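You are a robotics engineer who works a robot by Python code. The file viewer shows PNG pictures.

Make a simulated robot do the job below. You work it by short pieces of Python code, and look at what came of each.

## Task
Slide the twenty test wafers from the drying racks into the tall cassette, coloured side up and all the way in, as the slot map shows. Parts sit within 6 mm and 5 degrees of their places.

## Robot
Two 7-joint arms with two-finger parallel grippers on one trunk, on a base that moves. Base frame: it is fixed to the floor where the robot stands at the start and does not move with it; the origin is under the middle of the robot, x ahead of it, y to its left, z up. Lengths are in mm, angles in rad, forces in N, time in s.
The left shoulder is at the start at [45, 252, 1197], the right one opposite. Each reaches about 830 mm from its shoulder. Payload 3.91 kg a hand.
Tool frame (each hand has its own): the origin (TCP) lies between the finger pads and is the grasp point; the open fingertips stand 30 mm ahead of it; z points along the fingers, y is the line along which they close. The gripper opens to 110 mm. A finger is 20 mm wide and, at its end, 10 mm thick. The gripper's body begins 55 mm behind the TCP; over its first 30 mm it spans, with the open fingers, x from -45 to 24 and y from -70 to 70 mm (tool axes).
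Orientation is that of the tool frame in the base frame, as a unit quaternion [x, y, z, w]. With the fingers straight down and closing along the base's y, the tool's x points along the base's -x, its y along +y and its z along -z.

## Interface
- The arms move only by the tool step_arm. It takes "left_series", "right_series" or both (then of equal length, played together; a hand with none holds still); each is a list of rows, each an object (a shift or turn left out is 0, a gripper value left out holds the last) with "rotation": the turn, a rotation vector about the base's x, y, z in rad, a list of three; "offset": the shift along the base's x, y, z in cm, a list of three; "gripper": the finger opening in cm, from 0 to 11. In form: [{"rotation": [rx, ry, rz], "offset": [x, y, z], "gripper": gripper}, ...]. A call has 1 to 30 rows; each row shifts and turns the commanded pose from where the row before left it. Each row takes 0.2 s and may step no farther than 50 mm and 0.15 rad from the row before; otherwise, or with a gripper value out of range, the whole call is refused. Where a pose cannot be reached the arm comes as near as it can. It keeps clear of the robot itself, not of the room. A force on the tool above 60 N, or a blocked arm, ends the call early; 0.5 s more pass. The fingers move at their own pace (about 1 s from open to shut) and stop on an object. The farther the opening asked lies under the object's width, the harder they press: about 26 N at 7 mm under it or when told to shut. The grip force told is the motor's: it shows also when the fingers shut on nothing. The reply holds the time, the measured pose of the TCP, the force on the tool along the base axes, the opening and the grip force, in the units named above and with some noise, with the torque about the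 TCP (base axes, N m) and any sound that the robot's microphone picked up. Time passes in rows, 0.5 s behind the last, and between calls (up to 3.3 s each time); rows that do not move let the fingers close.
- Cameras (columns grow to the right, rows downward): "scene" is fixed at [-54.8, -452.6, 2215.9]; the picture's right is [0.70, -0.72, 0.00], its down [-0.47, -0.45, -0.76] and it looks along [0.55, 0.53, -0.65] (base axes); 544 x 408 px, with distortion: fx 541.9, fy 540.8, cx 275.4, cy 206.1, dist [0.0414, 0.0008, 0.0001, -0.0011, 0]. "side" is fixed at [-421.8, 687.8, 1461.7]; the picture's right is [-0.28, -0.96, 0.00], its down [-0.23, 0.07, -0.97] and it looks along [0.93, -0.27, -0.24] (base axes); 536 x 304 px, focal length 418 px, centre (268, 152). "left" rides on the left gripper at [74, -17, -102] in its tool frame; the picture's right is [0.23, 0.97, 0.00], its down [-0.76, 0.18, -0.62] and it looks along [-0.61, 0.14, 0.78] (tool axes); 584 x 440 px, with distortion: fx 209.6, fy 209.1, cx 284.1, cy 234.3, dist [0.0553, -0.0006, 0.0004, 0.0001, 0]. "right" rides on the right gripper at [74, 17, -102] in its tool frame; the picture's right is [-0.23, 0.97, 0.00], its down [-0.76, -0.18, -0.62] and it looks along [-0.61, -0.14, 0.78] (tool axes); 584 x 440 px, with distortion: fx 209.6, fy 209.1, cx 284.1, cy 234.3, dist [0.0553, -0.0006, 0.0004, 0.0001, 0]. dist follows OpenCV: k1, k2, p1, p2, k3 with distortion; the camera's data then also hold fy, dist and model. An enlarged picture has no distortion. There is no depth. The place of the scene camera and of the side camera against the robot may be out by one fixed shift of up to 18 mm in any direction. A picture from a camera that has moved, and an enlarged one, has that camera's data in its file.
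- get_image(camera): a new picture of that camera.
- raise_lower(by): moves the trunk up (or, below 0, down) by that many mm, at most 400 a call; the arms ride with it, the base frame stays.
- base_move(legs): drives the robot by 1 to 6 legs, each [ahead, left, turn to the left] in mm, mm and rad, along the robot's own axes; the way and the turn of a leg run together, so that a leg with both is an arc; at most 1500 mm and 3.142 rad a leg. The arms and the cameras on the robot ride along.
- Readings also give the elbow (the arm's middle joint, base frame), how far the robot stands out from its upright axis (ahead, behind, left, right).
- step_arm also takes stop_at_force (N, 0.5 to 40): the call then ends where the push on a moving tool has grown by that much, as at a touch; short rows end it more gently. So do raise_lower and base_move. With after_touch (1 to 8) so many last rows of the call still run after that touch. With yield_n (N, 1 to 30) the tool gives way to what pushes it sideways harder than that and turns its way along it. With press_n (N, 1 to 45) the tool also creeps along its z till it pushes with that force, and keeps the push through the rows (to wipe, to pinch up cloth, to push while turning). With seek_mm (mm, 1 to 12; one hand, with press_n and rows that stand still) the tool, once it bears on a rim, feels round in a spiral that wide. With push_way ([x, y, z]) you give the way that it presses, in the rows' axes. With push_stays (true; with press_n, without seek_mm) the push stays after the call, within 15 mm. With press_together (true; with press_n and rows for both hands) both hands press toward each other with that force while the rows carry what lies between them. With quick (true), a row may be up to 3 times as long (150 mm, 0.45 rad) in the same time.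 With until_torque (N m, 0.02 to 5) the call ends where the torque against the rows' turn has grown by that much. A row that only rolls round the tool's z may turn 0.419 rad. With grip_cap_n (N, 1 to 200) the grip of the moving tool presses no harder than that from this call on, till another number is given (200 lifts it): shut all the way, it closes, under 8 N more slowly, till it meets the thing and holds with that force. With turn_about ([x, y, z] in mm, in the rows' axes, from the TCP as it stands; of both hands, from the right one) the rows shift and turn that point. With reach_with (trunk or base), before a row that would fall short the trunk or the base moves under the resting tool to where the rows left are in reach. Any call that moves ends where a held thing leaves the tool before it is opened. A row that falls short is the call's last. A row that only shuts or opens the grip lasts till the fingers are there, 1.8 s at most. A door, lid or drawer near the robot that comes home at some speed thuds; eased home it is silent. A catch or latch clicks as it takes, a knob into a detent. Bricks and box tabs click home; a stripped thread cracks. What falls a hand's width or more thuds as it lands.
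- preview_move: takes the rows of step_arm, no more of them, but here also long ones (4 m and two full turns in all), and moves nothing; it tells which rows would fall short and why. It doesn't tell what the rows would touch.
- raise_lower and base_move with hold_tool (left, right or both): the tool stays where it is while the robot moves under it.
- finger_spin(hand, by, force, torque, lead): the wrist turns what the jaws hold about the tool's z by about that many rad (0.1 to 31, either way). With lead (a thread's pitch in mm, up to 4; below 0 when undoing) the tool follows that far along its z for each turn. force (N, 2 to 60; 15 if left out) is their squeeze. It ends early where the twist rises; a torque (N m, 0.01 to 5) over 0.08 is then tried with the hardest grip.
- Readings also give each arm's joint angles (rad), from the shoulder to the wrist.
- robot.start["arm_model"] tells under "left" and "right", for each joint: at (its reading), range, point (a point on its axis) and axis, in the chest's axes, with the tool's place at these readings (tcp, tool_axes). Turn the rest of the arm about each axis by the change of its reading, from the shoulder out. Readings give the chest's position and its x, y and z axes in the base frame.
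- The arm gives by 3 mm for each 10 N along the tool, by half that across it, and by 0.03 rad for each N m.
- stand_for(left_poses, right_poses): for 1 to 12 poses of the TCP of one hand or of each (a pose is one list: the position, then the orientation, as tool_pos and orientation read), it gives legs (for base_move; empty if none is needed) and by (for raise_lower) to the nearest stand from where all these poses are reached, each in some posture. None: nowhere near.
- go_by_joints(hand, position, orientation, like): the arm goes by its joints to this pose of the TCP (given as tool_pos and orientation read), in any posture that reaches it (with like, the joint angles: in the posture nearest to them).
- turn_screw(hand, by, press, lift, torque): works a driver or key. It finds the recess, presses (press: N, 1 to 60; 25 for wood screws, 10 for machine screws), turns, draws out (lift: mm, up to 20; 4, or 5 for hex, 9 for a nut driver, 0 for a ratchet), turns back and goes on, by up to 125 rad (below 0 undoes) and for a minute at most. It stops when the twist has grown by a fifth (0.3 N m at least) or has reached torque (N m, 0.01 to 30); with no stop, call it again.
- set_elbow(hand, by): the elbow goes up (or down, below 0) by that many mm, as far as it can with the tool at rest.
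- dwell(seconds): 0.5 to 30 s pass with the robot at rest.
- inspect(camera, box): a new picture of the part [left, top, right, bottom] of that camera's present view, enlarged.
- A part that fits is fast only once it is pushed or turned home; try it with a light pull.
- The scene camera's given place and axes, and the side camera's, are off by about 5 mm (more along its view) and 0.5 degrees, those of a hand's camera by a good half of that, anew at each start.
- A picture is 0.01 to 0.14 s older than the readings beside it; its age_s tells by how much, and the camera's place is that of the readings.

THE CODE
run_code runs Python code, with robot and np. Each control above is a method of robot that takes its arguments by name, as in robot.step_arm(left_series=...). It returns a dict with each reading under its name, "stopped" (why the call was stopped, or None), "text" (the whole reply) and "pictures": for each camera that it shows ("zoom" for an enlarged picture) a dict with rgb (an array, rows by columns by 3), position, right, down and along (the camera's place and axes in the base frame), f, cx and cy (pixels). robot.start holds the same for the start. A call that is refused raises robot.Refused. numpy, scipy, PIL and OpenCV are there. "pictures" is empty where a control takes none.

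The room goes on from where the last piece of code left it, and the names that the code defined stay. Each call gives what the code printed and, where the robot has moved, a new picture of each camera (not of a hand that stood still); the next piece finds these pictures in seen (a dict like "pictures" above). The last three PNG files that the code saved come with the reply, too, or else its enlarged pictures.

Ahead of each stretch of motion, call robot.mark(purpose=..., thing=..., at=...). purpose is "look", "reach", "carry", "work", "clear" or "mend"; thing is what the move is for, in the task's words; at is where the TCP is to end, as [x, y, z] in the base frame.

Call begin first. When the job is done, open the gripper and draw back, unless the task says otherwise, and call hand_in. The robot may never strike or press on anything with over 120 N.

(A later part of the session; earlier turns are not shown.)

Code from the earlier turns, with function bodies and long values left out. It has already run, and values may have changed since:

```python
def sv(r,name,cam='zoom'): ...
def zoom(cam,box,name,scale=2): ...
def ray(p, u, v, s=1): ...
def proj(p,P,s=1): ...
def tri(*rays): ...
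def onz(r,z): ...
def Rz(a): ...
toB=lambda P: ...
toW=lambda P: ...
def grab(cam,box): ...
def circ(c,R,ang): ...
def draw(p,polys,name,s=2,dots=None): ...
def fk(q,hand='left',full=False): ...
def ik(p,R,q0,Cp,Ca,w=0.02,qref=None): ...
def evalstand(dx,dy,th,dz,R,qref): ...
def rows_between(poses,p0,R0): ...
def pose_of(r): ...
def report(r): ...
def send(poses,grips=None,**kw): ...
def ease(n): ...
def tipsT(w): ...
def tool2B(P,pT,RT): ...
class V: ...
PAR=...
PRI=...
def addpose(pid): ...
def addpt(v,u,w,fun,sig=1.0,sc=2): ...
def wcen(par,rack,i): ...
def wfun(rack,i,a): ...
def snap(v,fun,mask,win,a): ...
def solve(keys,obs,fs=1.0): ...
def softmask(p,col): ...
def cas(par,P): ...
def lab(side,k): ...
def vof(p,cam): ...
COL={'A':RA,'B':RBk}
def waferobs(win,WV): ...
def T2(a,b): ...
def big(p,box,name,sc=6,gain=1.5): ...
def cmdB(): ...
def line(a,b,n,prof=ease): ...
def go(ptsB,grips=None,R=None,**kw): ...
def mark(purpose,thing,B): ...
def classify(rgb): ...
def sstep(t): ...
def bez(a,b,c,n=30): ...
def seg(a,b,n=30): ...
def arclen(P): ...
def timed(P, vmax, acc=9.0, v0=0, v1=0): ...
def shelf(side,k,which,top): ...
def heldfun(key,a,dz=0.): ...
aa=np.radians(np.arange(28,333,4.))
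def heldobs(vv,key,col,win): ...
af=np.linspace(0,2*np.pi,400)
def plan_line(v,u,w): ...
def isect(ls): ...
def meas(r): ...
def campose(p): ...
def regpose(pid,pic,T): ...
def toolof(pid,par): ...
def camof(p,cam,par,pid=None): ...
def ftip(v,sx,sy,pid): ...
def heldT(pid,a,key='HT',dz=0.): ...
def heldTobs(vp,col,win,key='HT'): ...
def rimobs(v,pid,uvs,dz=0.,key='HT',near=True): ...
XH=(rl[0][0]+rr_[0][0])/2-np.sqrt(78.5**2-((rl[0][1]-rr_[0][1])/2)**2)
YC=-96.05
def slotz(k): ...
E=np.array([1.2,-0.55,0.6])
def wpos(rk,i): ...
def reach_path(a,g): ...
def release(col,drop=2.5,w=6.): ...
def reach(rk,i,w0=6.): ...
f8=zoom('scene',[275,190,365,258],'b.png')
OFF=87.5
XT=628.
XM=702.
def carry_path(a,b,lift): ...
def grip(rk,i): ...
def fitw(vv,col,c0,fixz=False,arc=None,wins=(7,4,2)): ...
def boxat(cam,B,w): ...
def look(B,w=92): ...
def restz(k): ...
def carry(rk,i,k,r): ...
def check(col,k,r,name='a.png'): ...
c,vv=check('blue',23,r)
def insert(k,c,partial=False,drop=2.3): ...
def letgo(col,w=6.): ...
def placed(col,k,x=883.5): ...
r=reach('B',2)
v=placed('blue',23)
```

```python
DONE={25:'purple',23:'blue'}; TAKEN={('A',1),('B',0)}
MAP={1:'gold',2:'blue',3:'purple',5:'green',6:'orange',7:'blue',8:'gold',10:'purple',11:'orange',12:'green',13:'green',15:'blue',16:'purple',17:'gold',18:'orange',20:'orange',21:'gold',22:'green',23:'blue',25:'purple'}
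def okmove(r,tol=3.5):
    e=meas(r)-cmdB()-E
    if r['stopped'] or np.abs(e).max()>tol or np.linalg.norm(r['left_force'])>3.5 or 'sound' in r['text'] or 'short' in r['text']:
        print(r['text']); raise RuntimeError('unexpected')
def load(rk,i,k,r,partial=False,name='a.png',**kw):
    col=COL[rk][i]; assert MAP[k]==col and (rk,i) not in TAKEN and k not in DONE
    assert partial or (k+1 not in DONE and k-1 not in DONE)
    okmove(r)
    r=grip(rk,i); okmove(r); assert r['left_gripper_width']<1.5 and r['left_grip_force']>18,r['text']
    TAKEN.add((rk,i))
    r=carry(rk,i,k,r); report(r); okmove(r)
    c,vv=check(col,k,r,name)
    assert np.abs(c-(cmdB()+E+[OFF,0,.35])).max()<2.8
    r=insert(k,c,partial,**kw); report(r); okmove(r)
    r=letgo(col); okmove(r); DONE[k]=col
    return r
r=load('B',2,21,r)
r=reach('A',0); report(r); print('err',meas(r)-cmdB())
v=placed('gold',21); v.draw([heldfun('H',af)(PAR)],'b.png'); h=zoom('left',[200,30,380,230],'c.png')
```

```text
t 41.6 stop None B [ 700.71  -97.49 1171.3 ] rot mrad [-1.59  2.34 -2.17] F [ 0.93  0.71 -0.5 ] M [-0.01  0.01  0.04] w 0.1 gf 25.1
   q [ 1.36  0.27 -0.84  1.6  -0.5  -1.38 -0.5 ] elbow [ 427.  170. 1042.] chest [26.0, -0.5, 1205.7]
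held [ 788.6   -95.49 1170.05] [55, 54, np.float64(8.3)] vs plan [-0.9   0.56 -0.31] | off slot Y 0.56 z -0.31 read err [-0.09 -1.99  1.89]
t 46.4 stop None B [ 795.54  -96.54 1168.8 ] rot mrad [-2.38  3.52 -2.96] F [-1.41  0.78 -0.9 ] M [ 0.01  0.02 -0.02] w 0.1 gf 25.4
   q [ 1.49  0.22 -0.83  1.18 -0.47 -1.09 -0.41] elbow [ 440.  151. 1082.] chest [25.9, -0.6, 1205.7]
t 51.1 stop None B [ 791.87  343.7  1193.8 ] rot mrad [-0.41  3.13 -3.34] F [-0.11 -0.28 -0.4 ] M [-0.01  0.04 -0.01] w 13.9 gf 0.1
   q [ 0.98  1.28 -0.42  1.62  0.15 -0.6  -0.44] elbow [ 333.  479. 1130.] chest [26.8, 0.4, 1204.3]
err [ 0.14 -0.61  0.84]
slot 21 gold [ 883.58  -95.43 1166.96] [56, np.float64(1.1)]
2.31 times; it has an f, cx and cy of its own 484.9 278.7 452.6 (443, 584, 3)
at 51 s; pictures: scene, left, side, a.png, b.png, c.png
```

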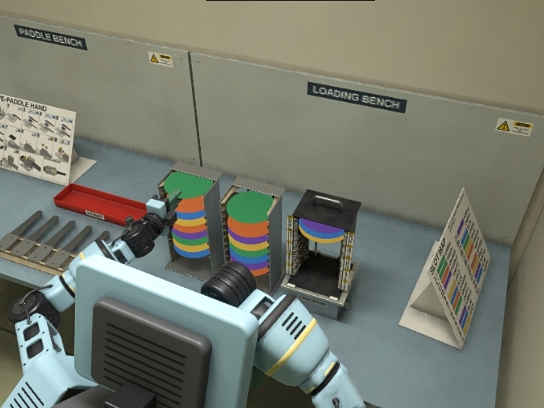

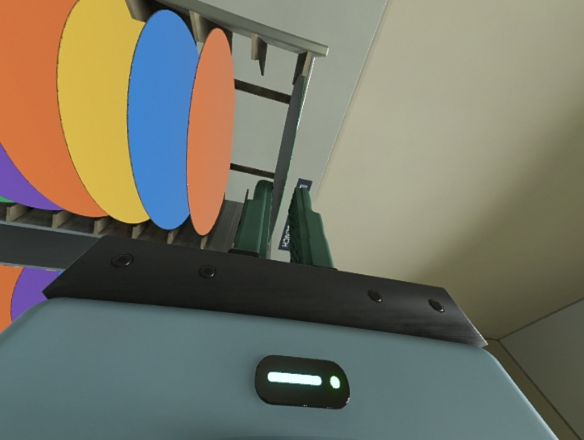

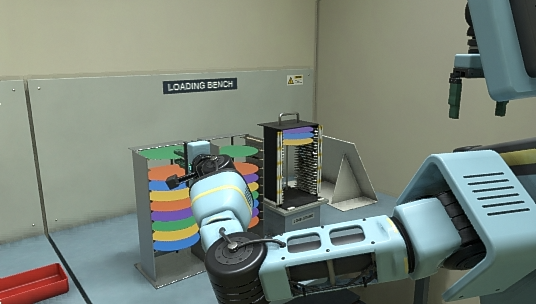

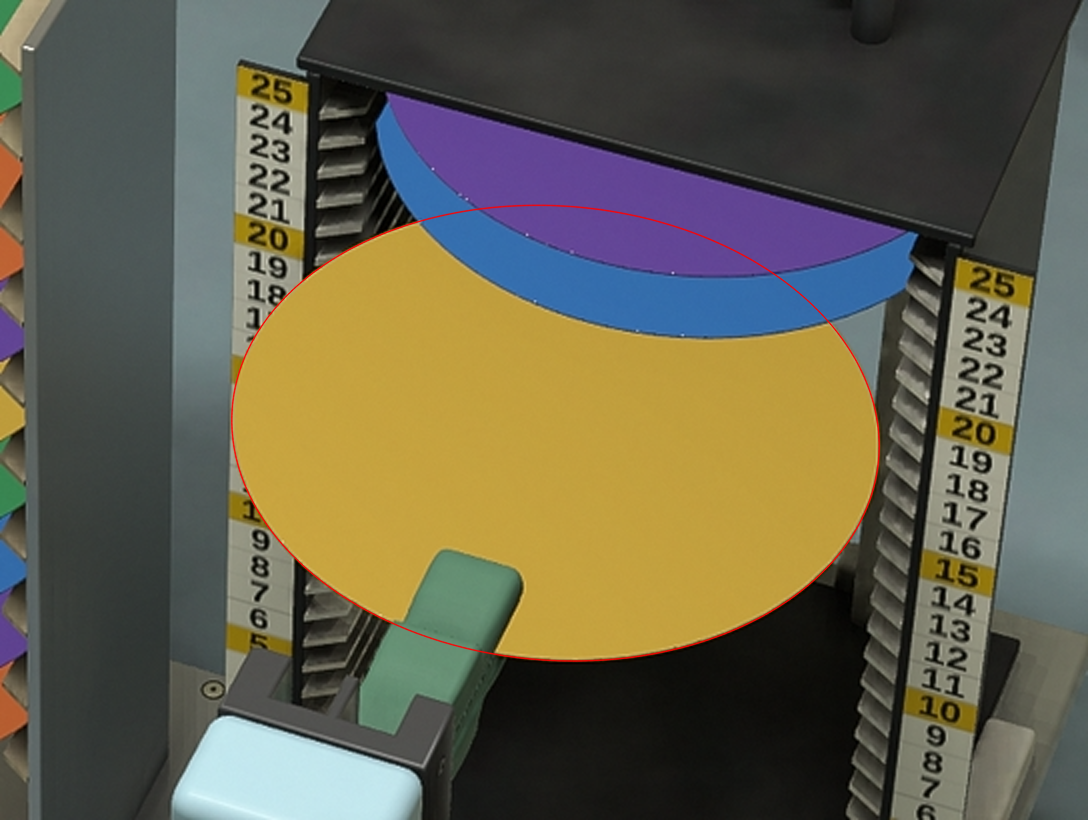

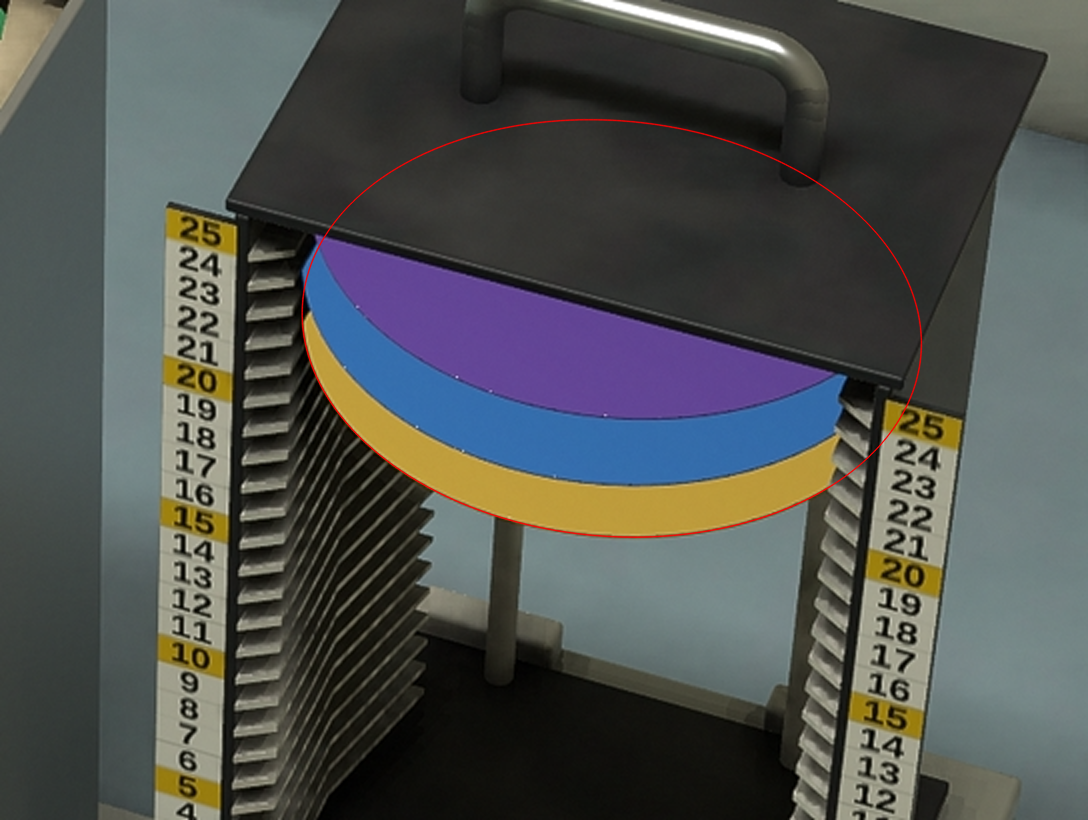

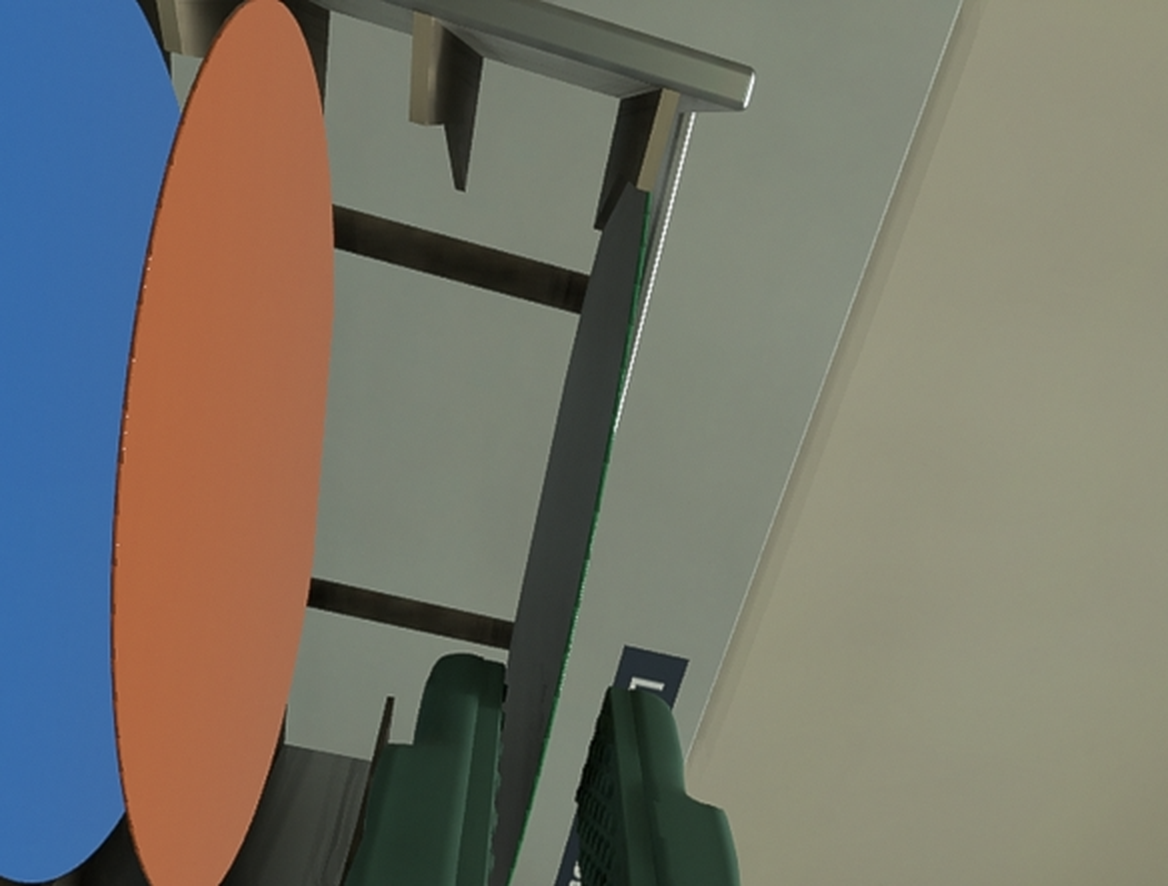

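```python
def survey(ks=None,name='b.png'):
    ks=ks or sorted(DONE,reverse=True); out={}
    for grp in ([k for k in ks if k>=14],[k for k in ks if k<14]):
        if not grp: continue
        v=V(grab('scene',boxat('scene',[820,YC,np.mean([slotz(k) for k in grp])],92)),'scene'); pl=[]
        for k in grp:
            c,info=fitw([v],DONE[k],[GUESS.get(k,883.),YC,restz(k)],True,(135,226),wins=(6,3,2)); out[k]=c
            print(k,DONE[k],None if c is None else (c-[XH,YC,restz(k)])[:2],info)
            if c is not None: pl.append(circ(c,75,np.radians(np.arange(120,241,4.))))
        v.draw(pl,name); name='c.png'
    return out
GUESS={}
survey()
P,vm=reach_path([794.9,-96,1167.3],wpos('A',0)+[-87.5,0,1.3]-E); print(timed(P,vm).round(1)[:8])
```

```text
25 purple [-0.58  0.16] [46, np.float64(0.8)]
23 blue [-2.97  0.52] [46, np.float64(1.1)]
21 gold [-0.99  0.63] [46, np.float64(1.0)]
[[ 790.8  -96.  1167.3]
 [ 778.6  -96.  1167.3]
 [ 762.9  -94.7 1167.3]
 [ 747.8  -79.1 1167.5]
 [ 742.2  -49.2 1168.4]
 [ 742.   -10.4 1170.3]
 [ 742.    31.6 1173.1]
 [ 742.    73.6 1176.5]]
at 51 s; pictures: b.png
```

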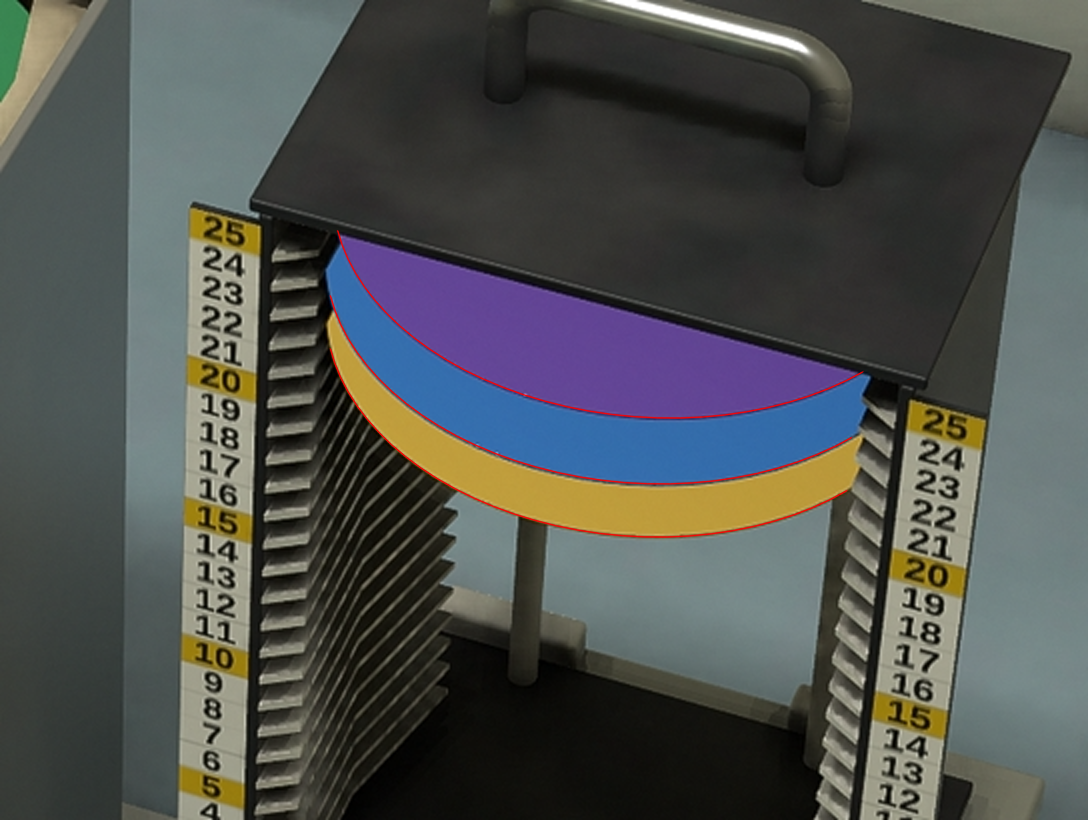

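```python
def reach(rk,i):
    g=wpos(rk,i)+[-87.5,0,1.3]
    P,vm=reach_path(cmdB(),g-E); W=timed(P,vm)
    mark('reach',COL[rk][i]+' wafer',g)
    gr=[None if p[1]<0 else 14. for p in W]
    return go(W,gr)
def insert(k,c,partial=False,drop=2.3,gap=3.0):
    a=cmdB()
    dx=(XH-1.0-c[0]) if not partial else (XH-1.0-75-gap-30-E[0]-a[0])
    dy=YC-0.3-c[1]; dz=slotz(k)-(c[2]-.35)
    assert abs(dy)<3 and abs(dz)<2.5
    x=np.linspace(0,dx,200)
    P=a+np.c_[x,dy*sstep(x/12),dz*sstep(x/12)-drop*sstep((x-dx+16)/16)]
    W=timed(P,4.95,2.0)
    r=go(W,stop_at_force=4)
    if r['stopped']: print(r['text']); raise RuntimeError('stopped')
    return r
col='green';k=22
okmove(r); r=grip('A',0); okmove(r); TAKEN.add(('A',0))
r=carry('A',0,k,r); report(r); okmove(r)
c,vv=check(col,k,r); h=zoom('left',[230,25,350,205],'b.png')
assert np.abs(c-(cmdB()+E+[OFF,0,.35])).max()<2.8
r=insert(k,c,True,drop=1.0,gap=0.2); report(r); h=zoom('left',[240,150,330,218],'c.png')
```

```text
t 57.0 stop None B [ 700.82  -94.52 1180.4 ] rot mrad [-0.79  1.17  0.97] F [ 0.3  -0.33  0.1 ] M [0.02 0.01 0.02] w 0.2 gf 25.5
   q [ 1.4   0.28 -0.88  1.6  -0.46 -1.41 -0.49] elbow [ 433.  172. 1052.] chest [26.8, 0.5, 1204.3]
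held [ 788.65  -95.56 1180.11] [54, 50, np.float64(12.5)] vs plan [-0.85  0.49  0.25] | off slot Y 0.49 z 0.25 read err [0.02 0.98 1.48]
2.59 times; it has an f, cx and cy of its own 543.1 276.8 518.3 (443, 584, 3)
t 60.9 stop None B [ 778.66  -97.55 1179.3 ] rot mrad [2.34 1.59 1.76] F [-0.48 -0.13 -0.3 ] M [-0.02  0.04  0.03] w 0.2 gf 24.7
   q [ 1.5   0.25 -0.88  1.27 -0.43 -1.17 -0.41] elbow [ 443.  158. 1085.] chest [26.7, 0.5, 1204.4]
6.51 times; it has an f, cx and cy of its own 1363.8 285.9 547.0 (443, 584, 3)
at 61 s; pictures: scene, left, side, a.png, b.png, c.png
```

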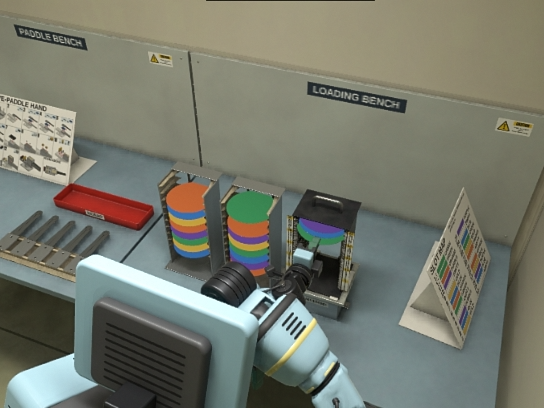

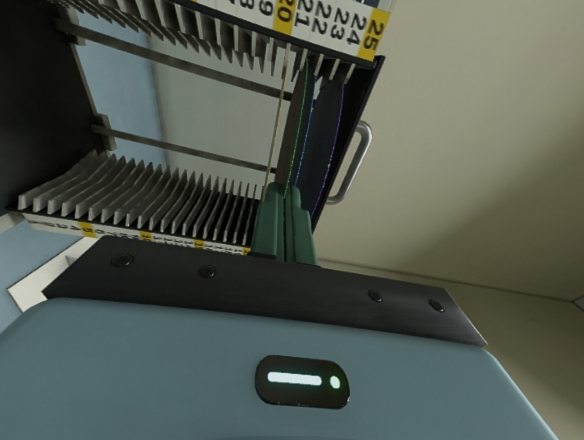

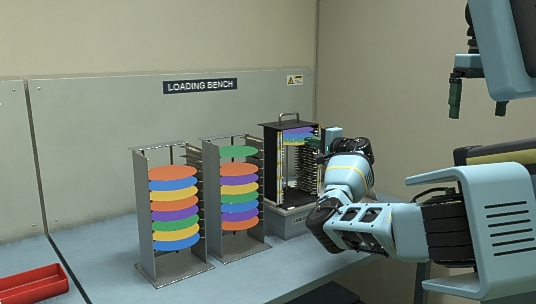

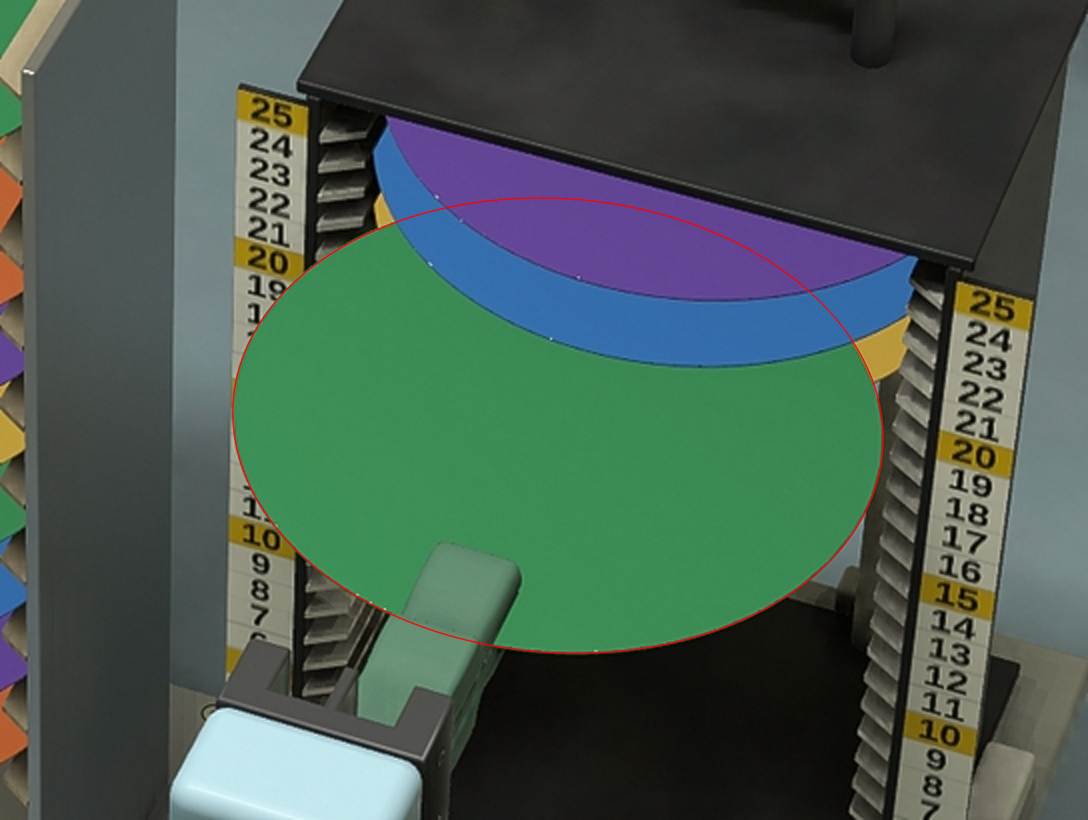

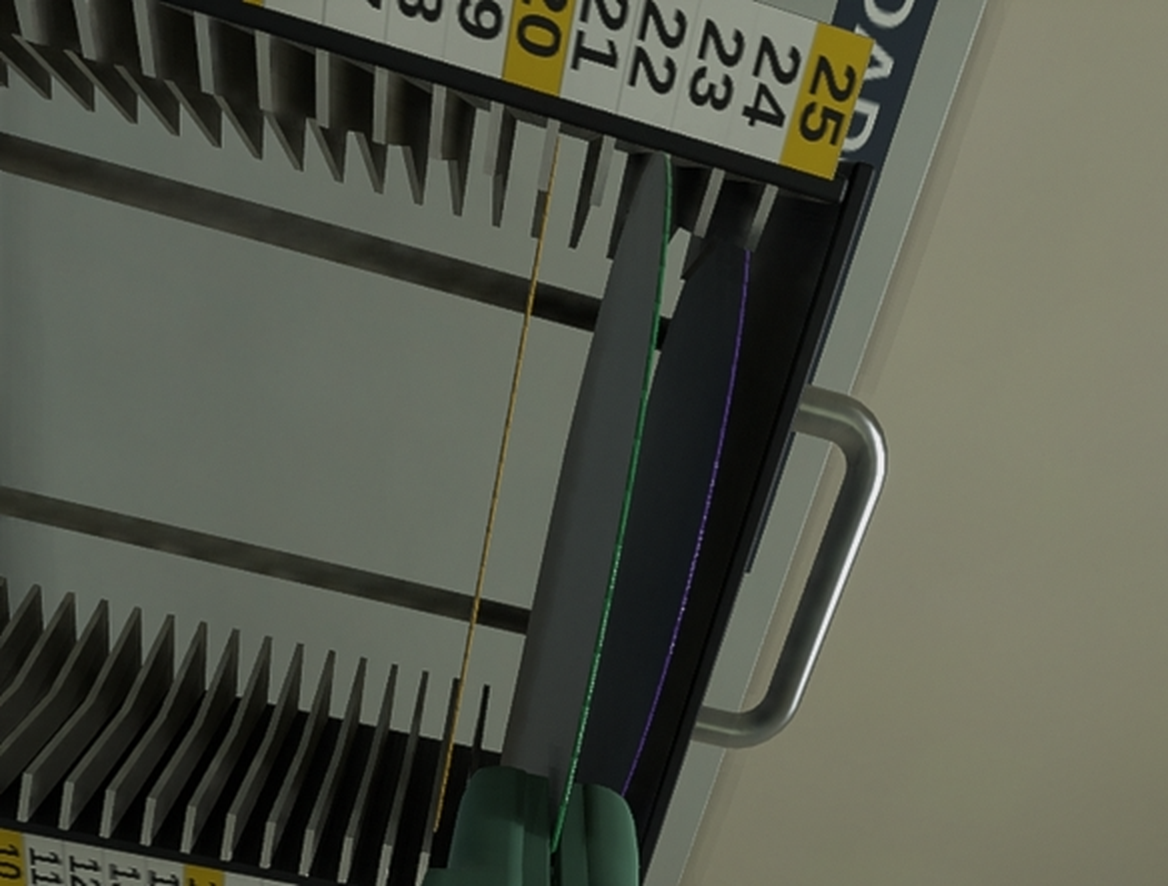

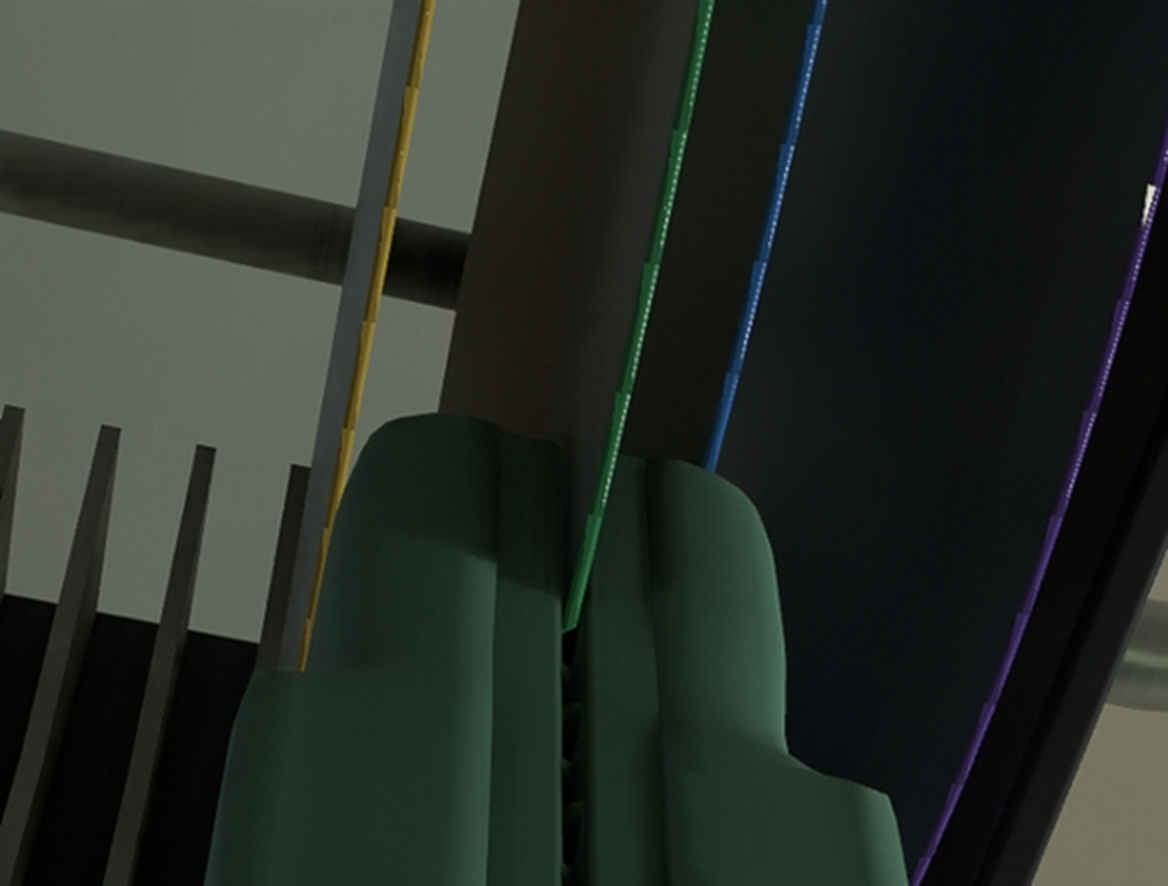

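```python
survey([25,23])
a=cmdB(); b=a-[1.8,0,1.3]
mark('clear','green wafer',b+E)
r=go([b,b,b],[None,None,6.]); report(r); okmove(r); DONE[22]='green'; GUESS[22]=863.
r=reach('A',2); report(r); okmove(r)
survey([25,23,22]);
```

```text
25 purple [-0.58  0.03] [46, np.float64(0.9)]
23 blue [-0.73  0.38] [42, np.float64(2.3)]
t 61.8 stop None B [ 776.13  -96.86 1177.1 ] rot mrad [1.55 2.76 0.97] F [-0.2  -0.24 -0.6 ] M [-0.02  0.03 -0.01] w 6.0 gf 0.1
   q [ 1.49  0.25 -0.88  1.28 -0.44 -1.18 -0.41] elbow [ 440.  160. 1078.] chest [26.7, 0.5, 1204.4]
t 65.9 stop None B [ 790.89  344.21 1138.5 ] rot mrad [ 3.52  2.38 -1.  ] F [-0.07  0.35  0.  ] M [ 0.   -0.02  0.  ] w 14.1 gf 0.0
   q [ 0.9   1.29 -0.5   1.62 -0.11 -0.56 -0.15] elbow [ 326.  480. 1122.] chest [26.4, 0.5, 1204.8]
25 purple [-0.61  0.17] [46, np.float64(0.7)]
23 blue [-0.3   0.58] [46, np.float64(0.8)]
22 green [-20.86  -0.73] [46, np.float64(0.8)]
at 66 s; pictures: scene, left, side, b.png
```

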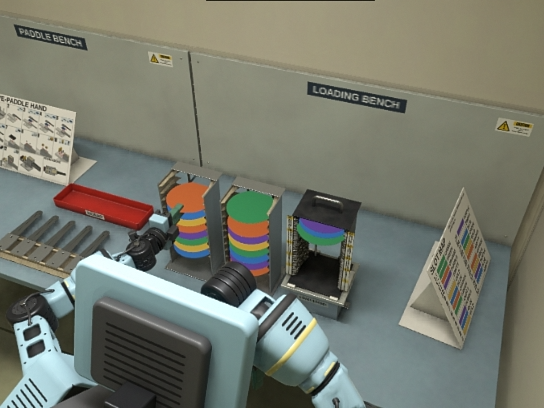

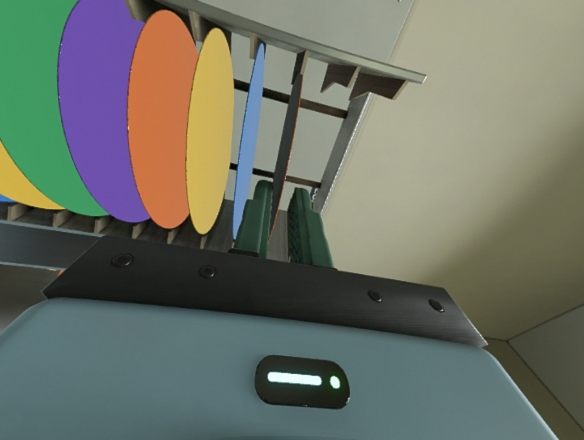

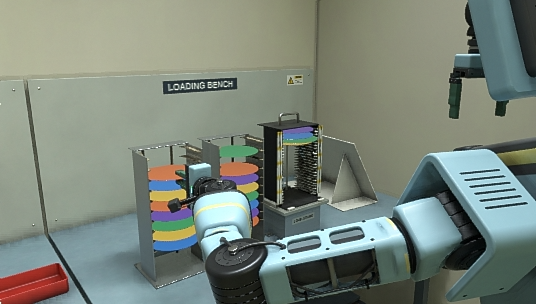

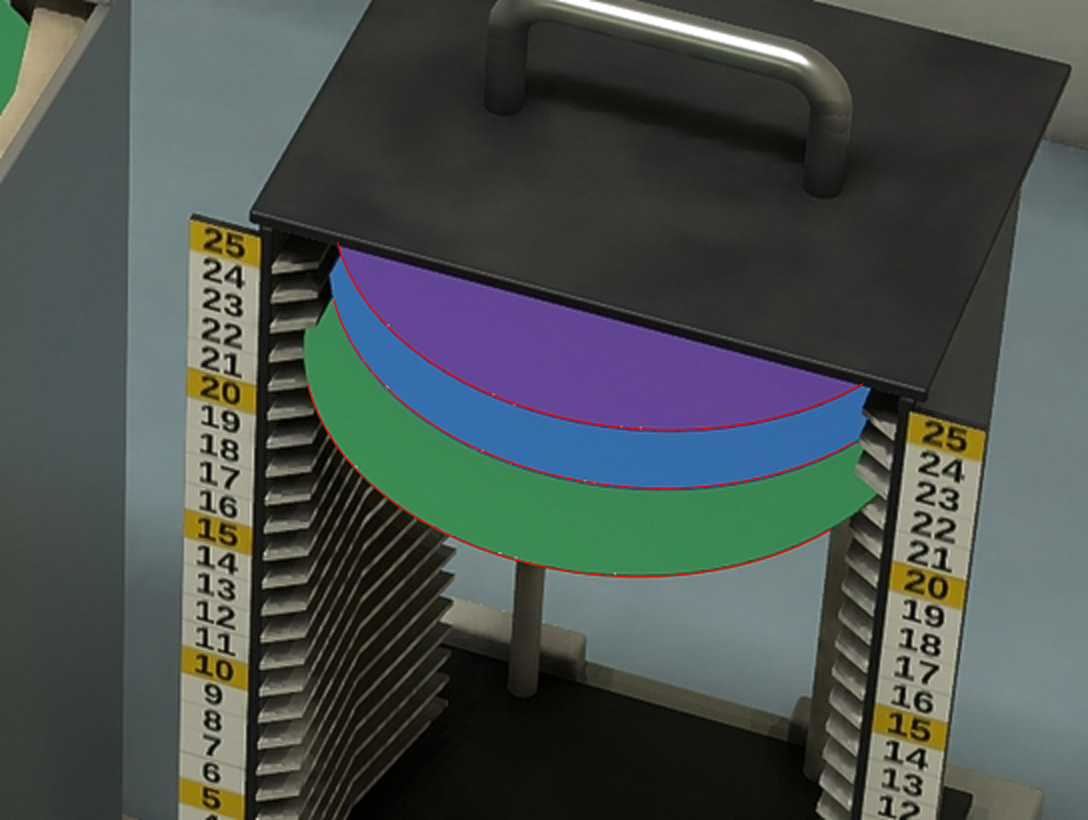

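```python
def carry_path(a,b,lift):
    a=np.array(a,float);b=np.array(b,float)
    x1=a[0]-80
    P=np.concatenate([seg(a[:2],[x1,a[1]]),bez([x1,a[1]],[XT,a[1]],[XT,a[1]-80]),seg([XT,a[1]-80],[XT,b[1]+75]),bez([XT,b[1]+75],[XT,b[1]],[XT+48,b[1]]),seg([XT+48,b[1]],b[:2])])
    s=arclen(P); c=P+[OFF+1,0]
    clr=np.min([np.linalg.norm(c-PAR[k][:2],axis=1)-150 for k in 'AB'],axis=0)
    s0=s[np.argmax(clr>5)]; s1=s[89]+(0 if GUESS else 25)
    z=a[2]+lift*sstep(s/12)+(b[2]-a[2]-lift)*sstep((s-s0)/(s1-s0))
    P=np.c_[P,z]; s=arclen(P)
    vm=np.interp(s,[0,70,130,s[-1]-170,s[-1]-75,s[-1]],[20,22,42,42,18,14])
    return P,vm
r=load('A',2,20,r,partial=True,gap=2.5); GUESS[20]=863.; report(r)
def lineup(kmid,w=12.):
    # back off the proud edges, then rise or sink so that the fingertips face them
    a=cmdB(); zt=restz(kmid)-.35-E[2]; xb=750.5
    P=np.concatenate([seg(a,[xb+3,a[1],a[2]]),bez([xb+3,a[1],a[2]],[xb-2,a[1],(a[2]+zt)/2],[xb,a[1],zt])])
    W=list(timed(P,11,6)); 
    mark('work','wafers in slots %d and %d'%(kmid-1,kmid+1),[778.8,YC,zt+E[2]])
    return go(W+[W[-1]],[None]*len(W)+[w])
r=lineup(21); report(r); okmove(r)
h=zoom('left',[225,130,345,220],'b.png'); vv=look([800,YC,slotz(21)],80); vv[1].draw([],'c.png')
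```

```text
t 71.6 stop None B [ 699.02  -96.6  1160.6 ] rot mrad [1.55 2.76 0.97] F [-0.22 -0.02 -0.8 ] M [-0.01  0.02  0.01] w 0.0 gf 24.5
   q [ 1.37  0.28 -0.89  1.59 -0.49 -1.39 -0.46] elbow [ 430.  176. 1042.] chest [26.7, 0.6, 1204.6]
held [ 788.31  -96.11 1161.28] [52, 51, np.float64(5.9)] vs plan [-1.19 -0.06  0.43] | off slot Y -0.06 z 0.43 read err [-1.78 -1.1   0.7 ]
t 75.5 stop None B [ 775.06  -95.24 1159.5 ] rot mrad [ 4.31  1.21 -0.2 ] F [-1.    0.19 -0.7 ] M [ 0.02 -0.01  0.  ] w 0.0 gf 25.1
   q [ 1.46  0.25 -0.88  1.28 -0.46 -1.16 -0.39] elbow [ 439.  162. 1072.] chest [26.6, 0.5, 1204.7]
t 76.0 stop None B [ 775.19  -95.19 1159.6 ] rot mrad [ 4.31  1.21 -0.2 ] F [ 0.19 -0.07  0.2 ] M [0.   0.01 0.  ] w 6.1 gf 0.1
   q [ 1.46  0.25 -0.88  1.28 -0.46 -1.16 -0.39] elbow [ 439.  162. 1072.] chest [26.6, 0.5, 1204.8]
t 77.5 stop None B [ 751.27  -96.28 1169.  ] rot mrad [ 4.68  3.17 -2.17] F [0.45 0.58 0.2 ] M [0.01 0.01 0.  ] w 12.3 gf 0.1
   q [ 1.44  0.27 -0.87  1.4  -0.45 -1.24 -0.43] elbow [ 437.  167. 1064.] chest [26.6, 0.5, 1204.7]
4.89 times; it has an f, cx and cy of its own 1025.1 287.6 508.8 (443, 584, 3)
at 78 s; pictures: scene, left, side, a.png, b.png, c.png
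```

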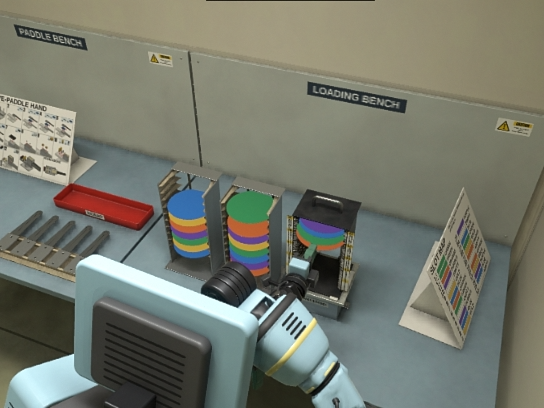

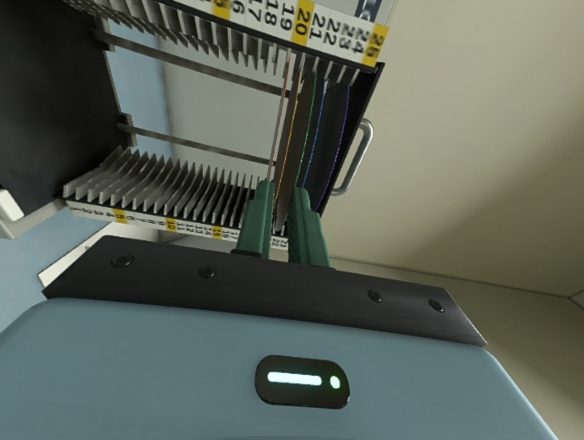

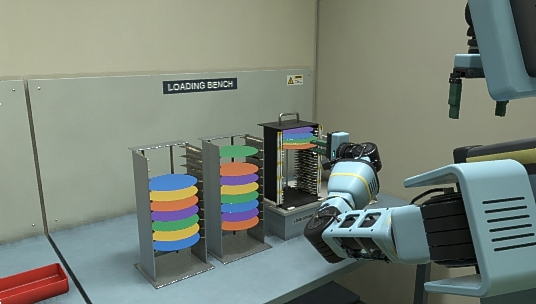

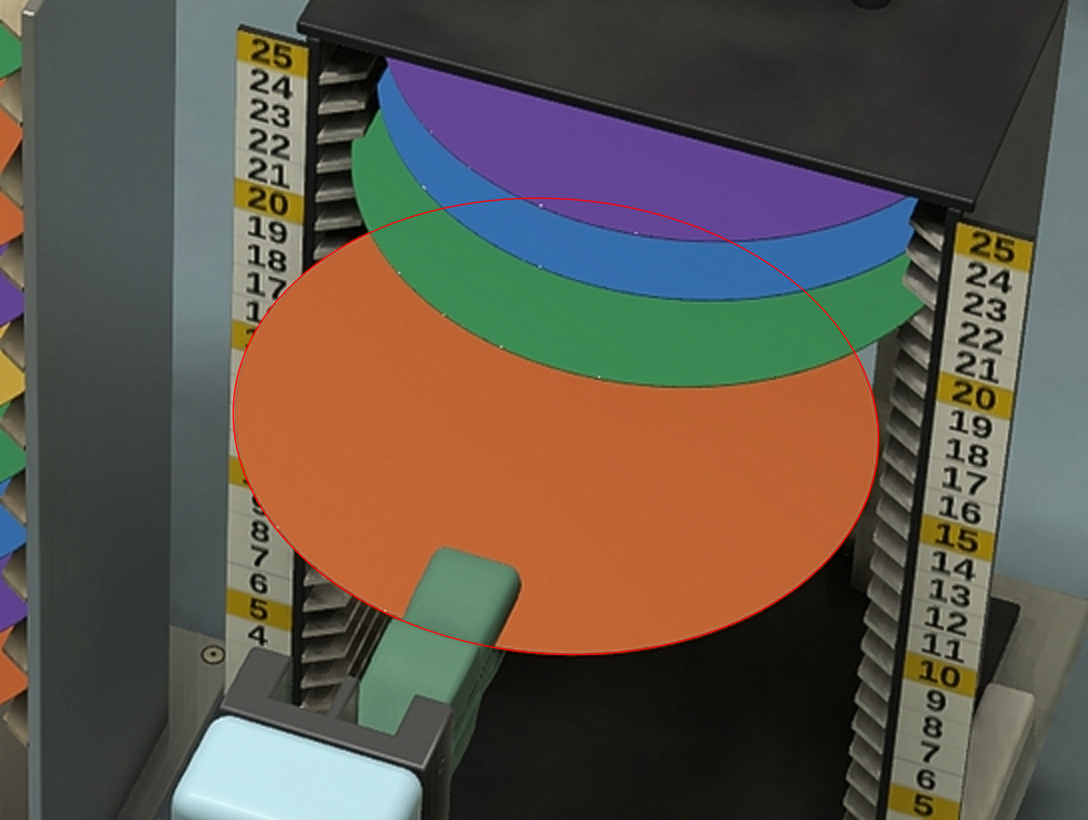

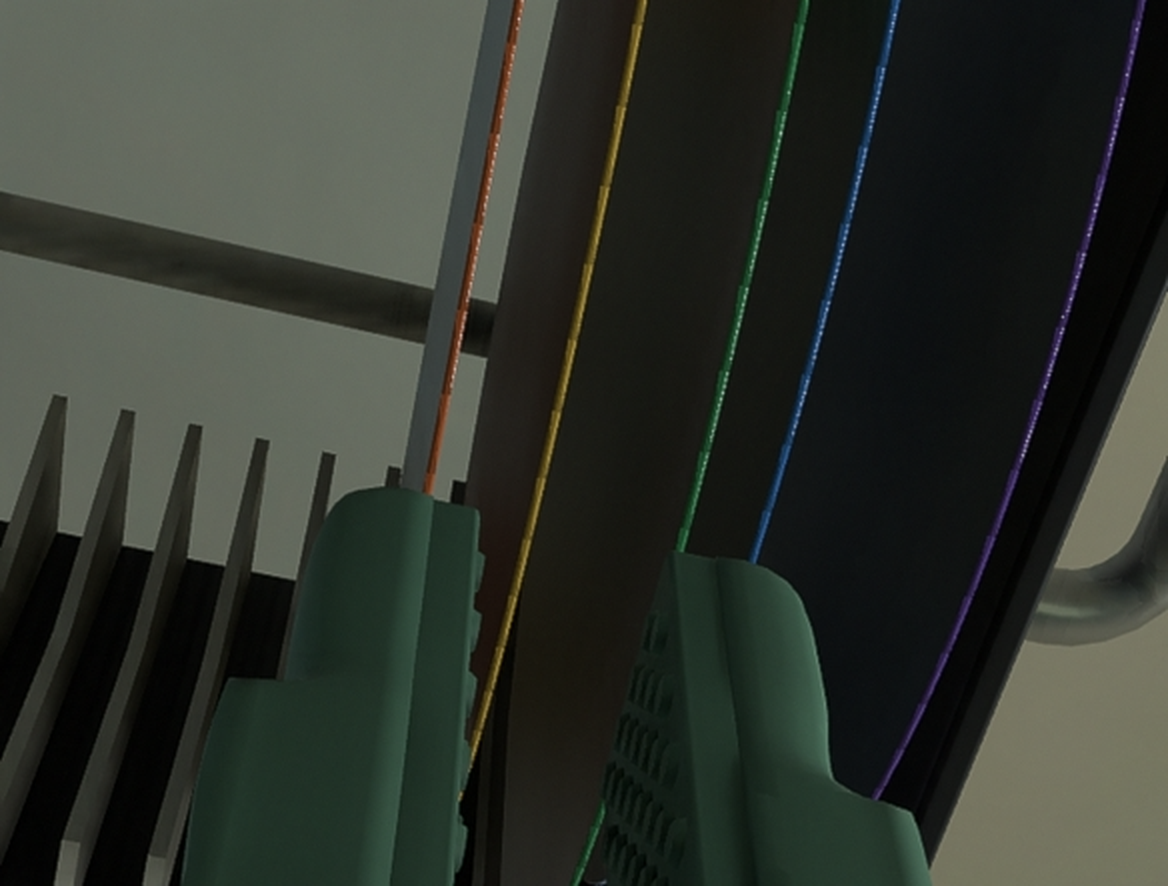

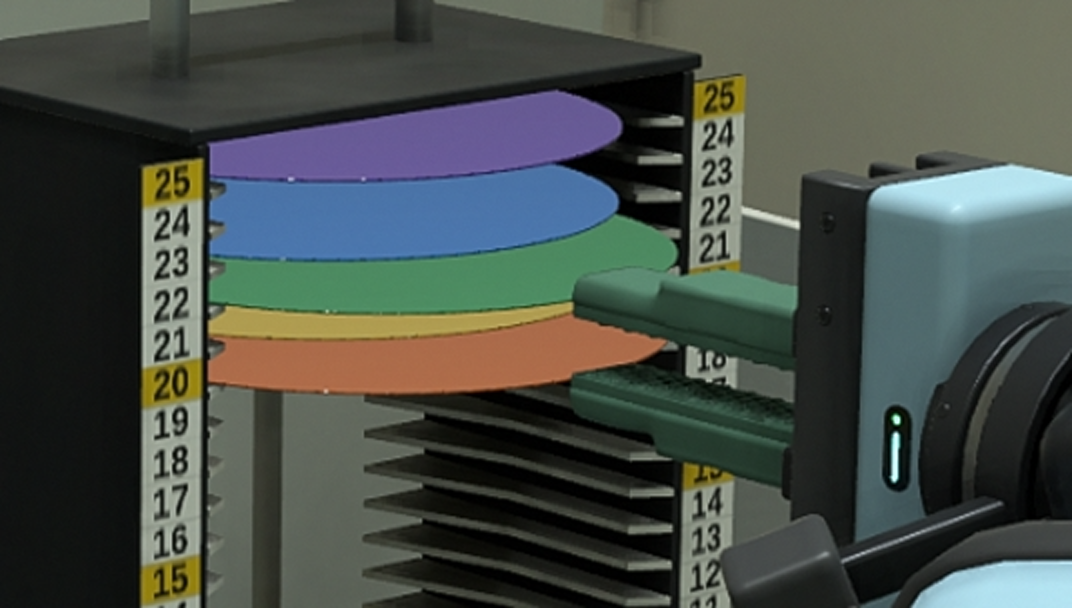

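```python
def push(dz=0.,x=777.0):
    a=cmdB(); t=np.linspace(0,x-a[0],60)
    P=a+np.c_[t,0*t,dz*sstep(t/5)]
    r=go(timed(P,4.5,1.5),stop_at_force=3.5)
    if r['stopped']: print(r['text']); raise RuntimeError('stopped')
    GUESS.clear(); return r
r=push(-0.7); report(r); okmove(r); h=zoom('left',[225,130,345,220],'a.png')
r=reach('B',3); report(r); okmove(r)
survey();
```

```text
t 79.7 stop None B [ 777.19  -96.1  1164.9 ] rot mrad [ 4.31  1.21 -0.2 ] F [-0.24 -0.33 -0.5 ] M [ 0.02 -0.01  0.04] w 12.3 gf 0.0
   q [ 1.47  0.25 -0.87  1.28 -0.46 -1.16 -0.41] elbow [ 441.  160. 1072.] chest [26.5, 0.5, 1204.7]
4.89 times; it has an f, cx and cy of its own 1025.1 287.6 508.8 (443, 584, 3)
t 82.7 stop None B [ 792.1  133.7 1109.9] rot mrad [ 5.48  2.   -5.3 ] F [-0.97  0.82  0.6 ] M [0.02 0.05 0.  ] w 14.0 gf 0.1
   q [ 1.16  0.81 -0.72  1.64 -0.3  -0.94 -0.32] elbow [ 401.  359. 1048.] chest [26.7, 0.5, 1204.6]
25 purple [-0.5   0.18] [46, np.float64(0.7)]
23 blue [-0.27  0.48] [46, np.float64(0.8)]
22 green [-0.59 -0.27] [46, np.float64(0.8)]
21 gold [-0.46  0.58] [46, np.float64(0.9)]
20 orange [-1.76  0.67] [46, np.float64(0.8)]
at 83 s; pictures: scene, left, side, a.png, b.png
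```

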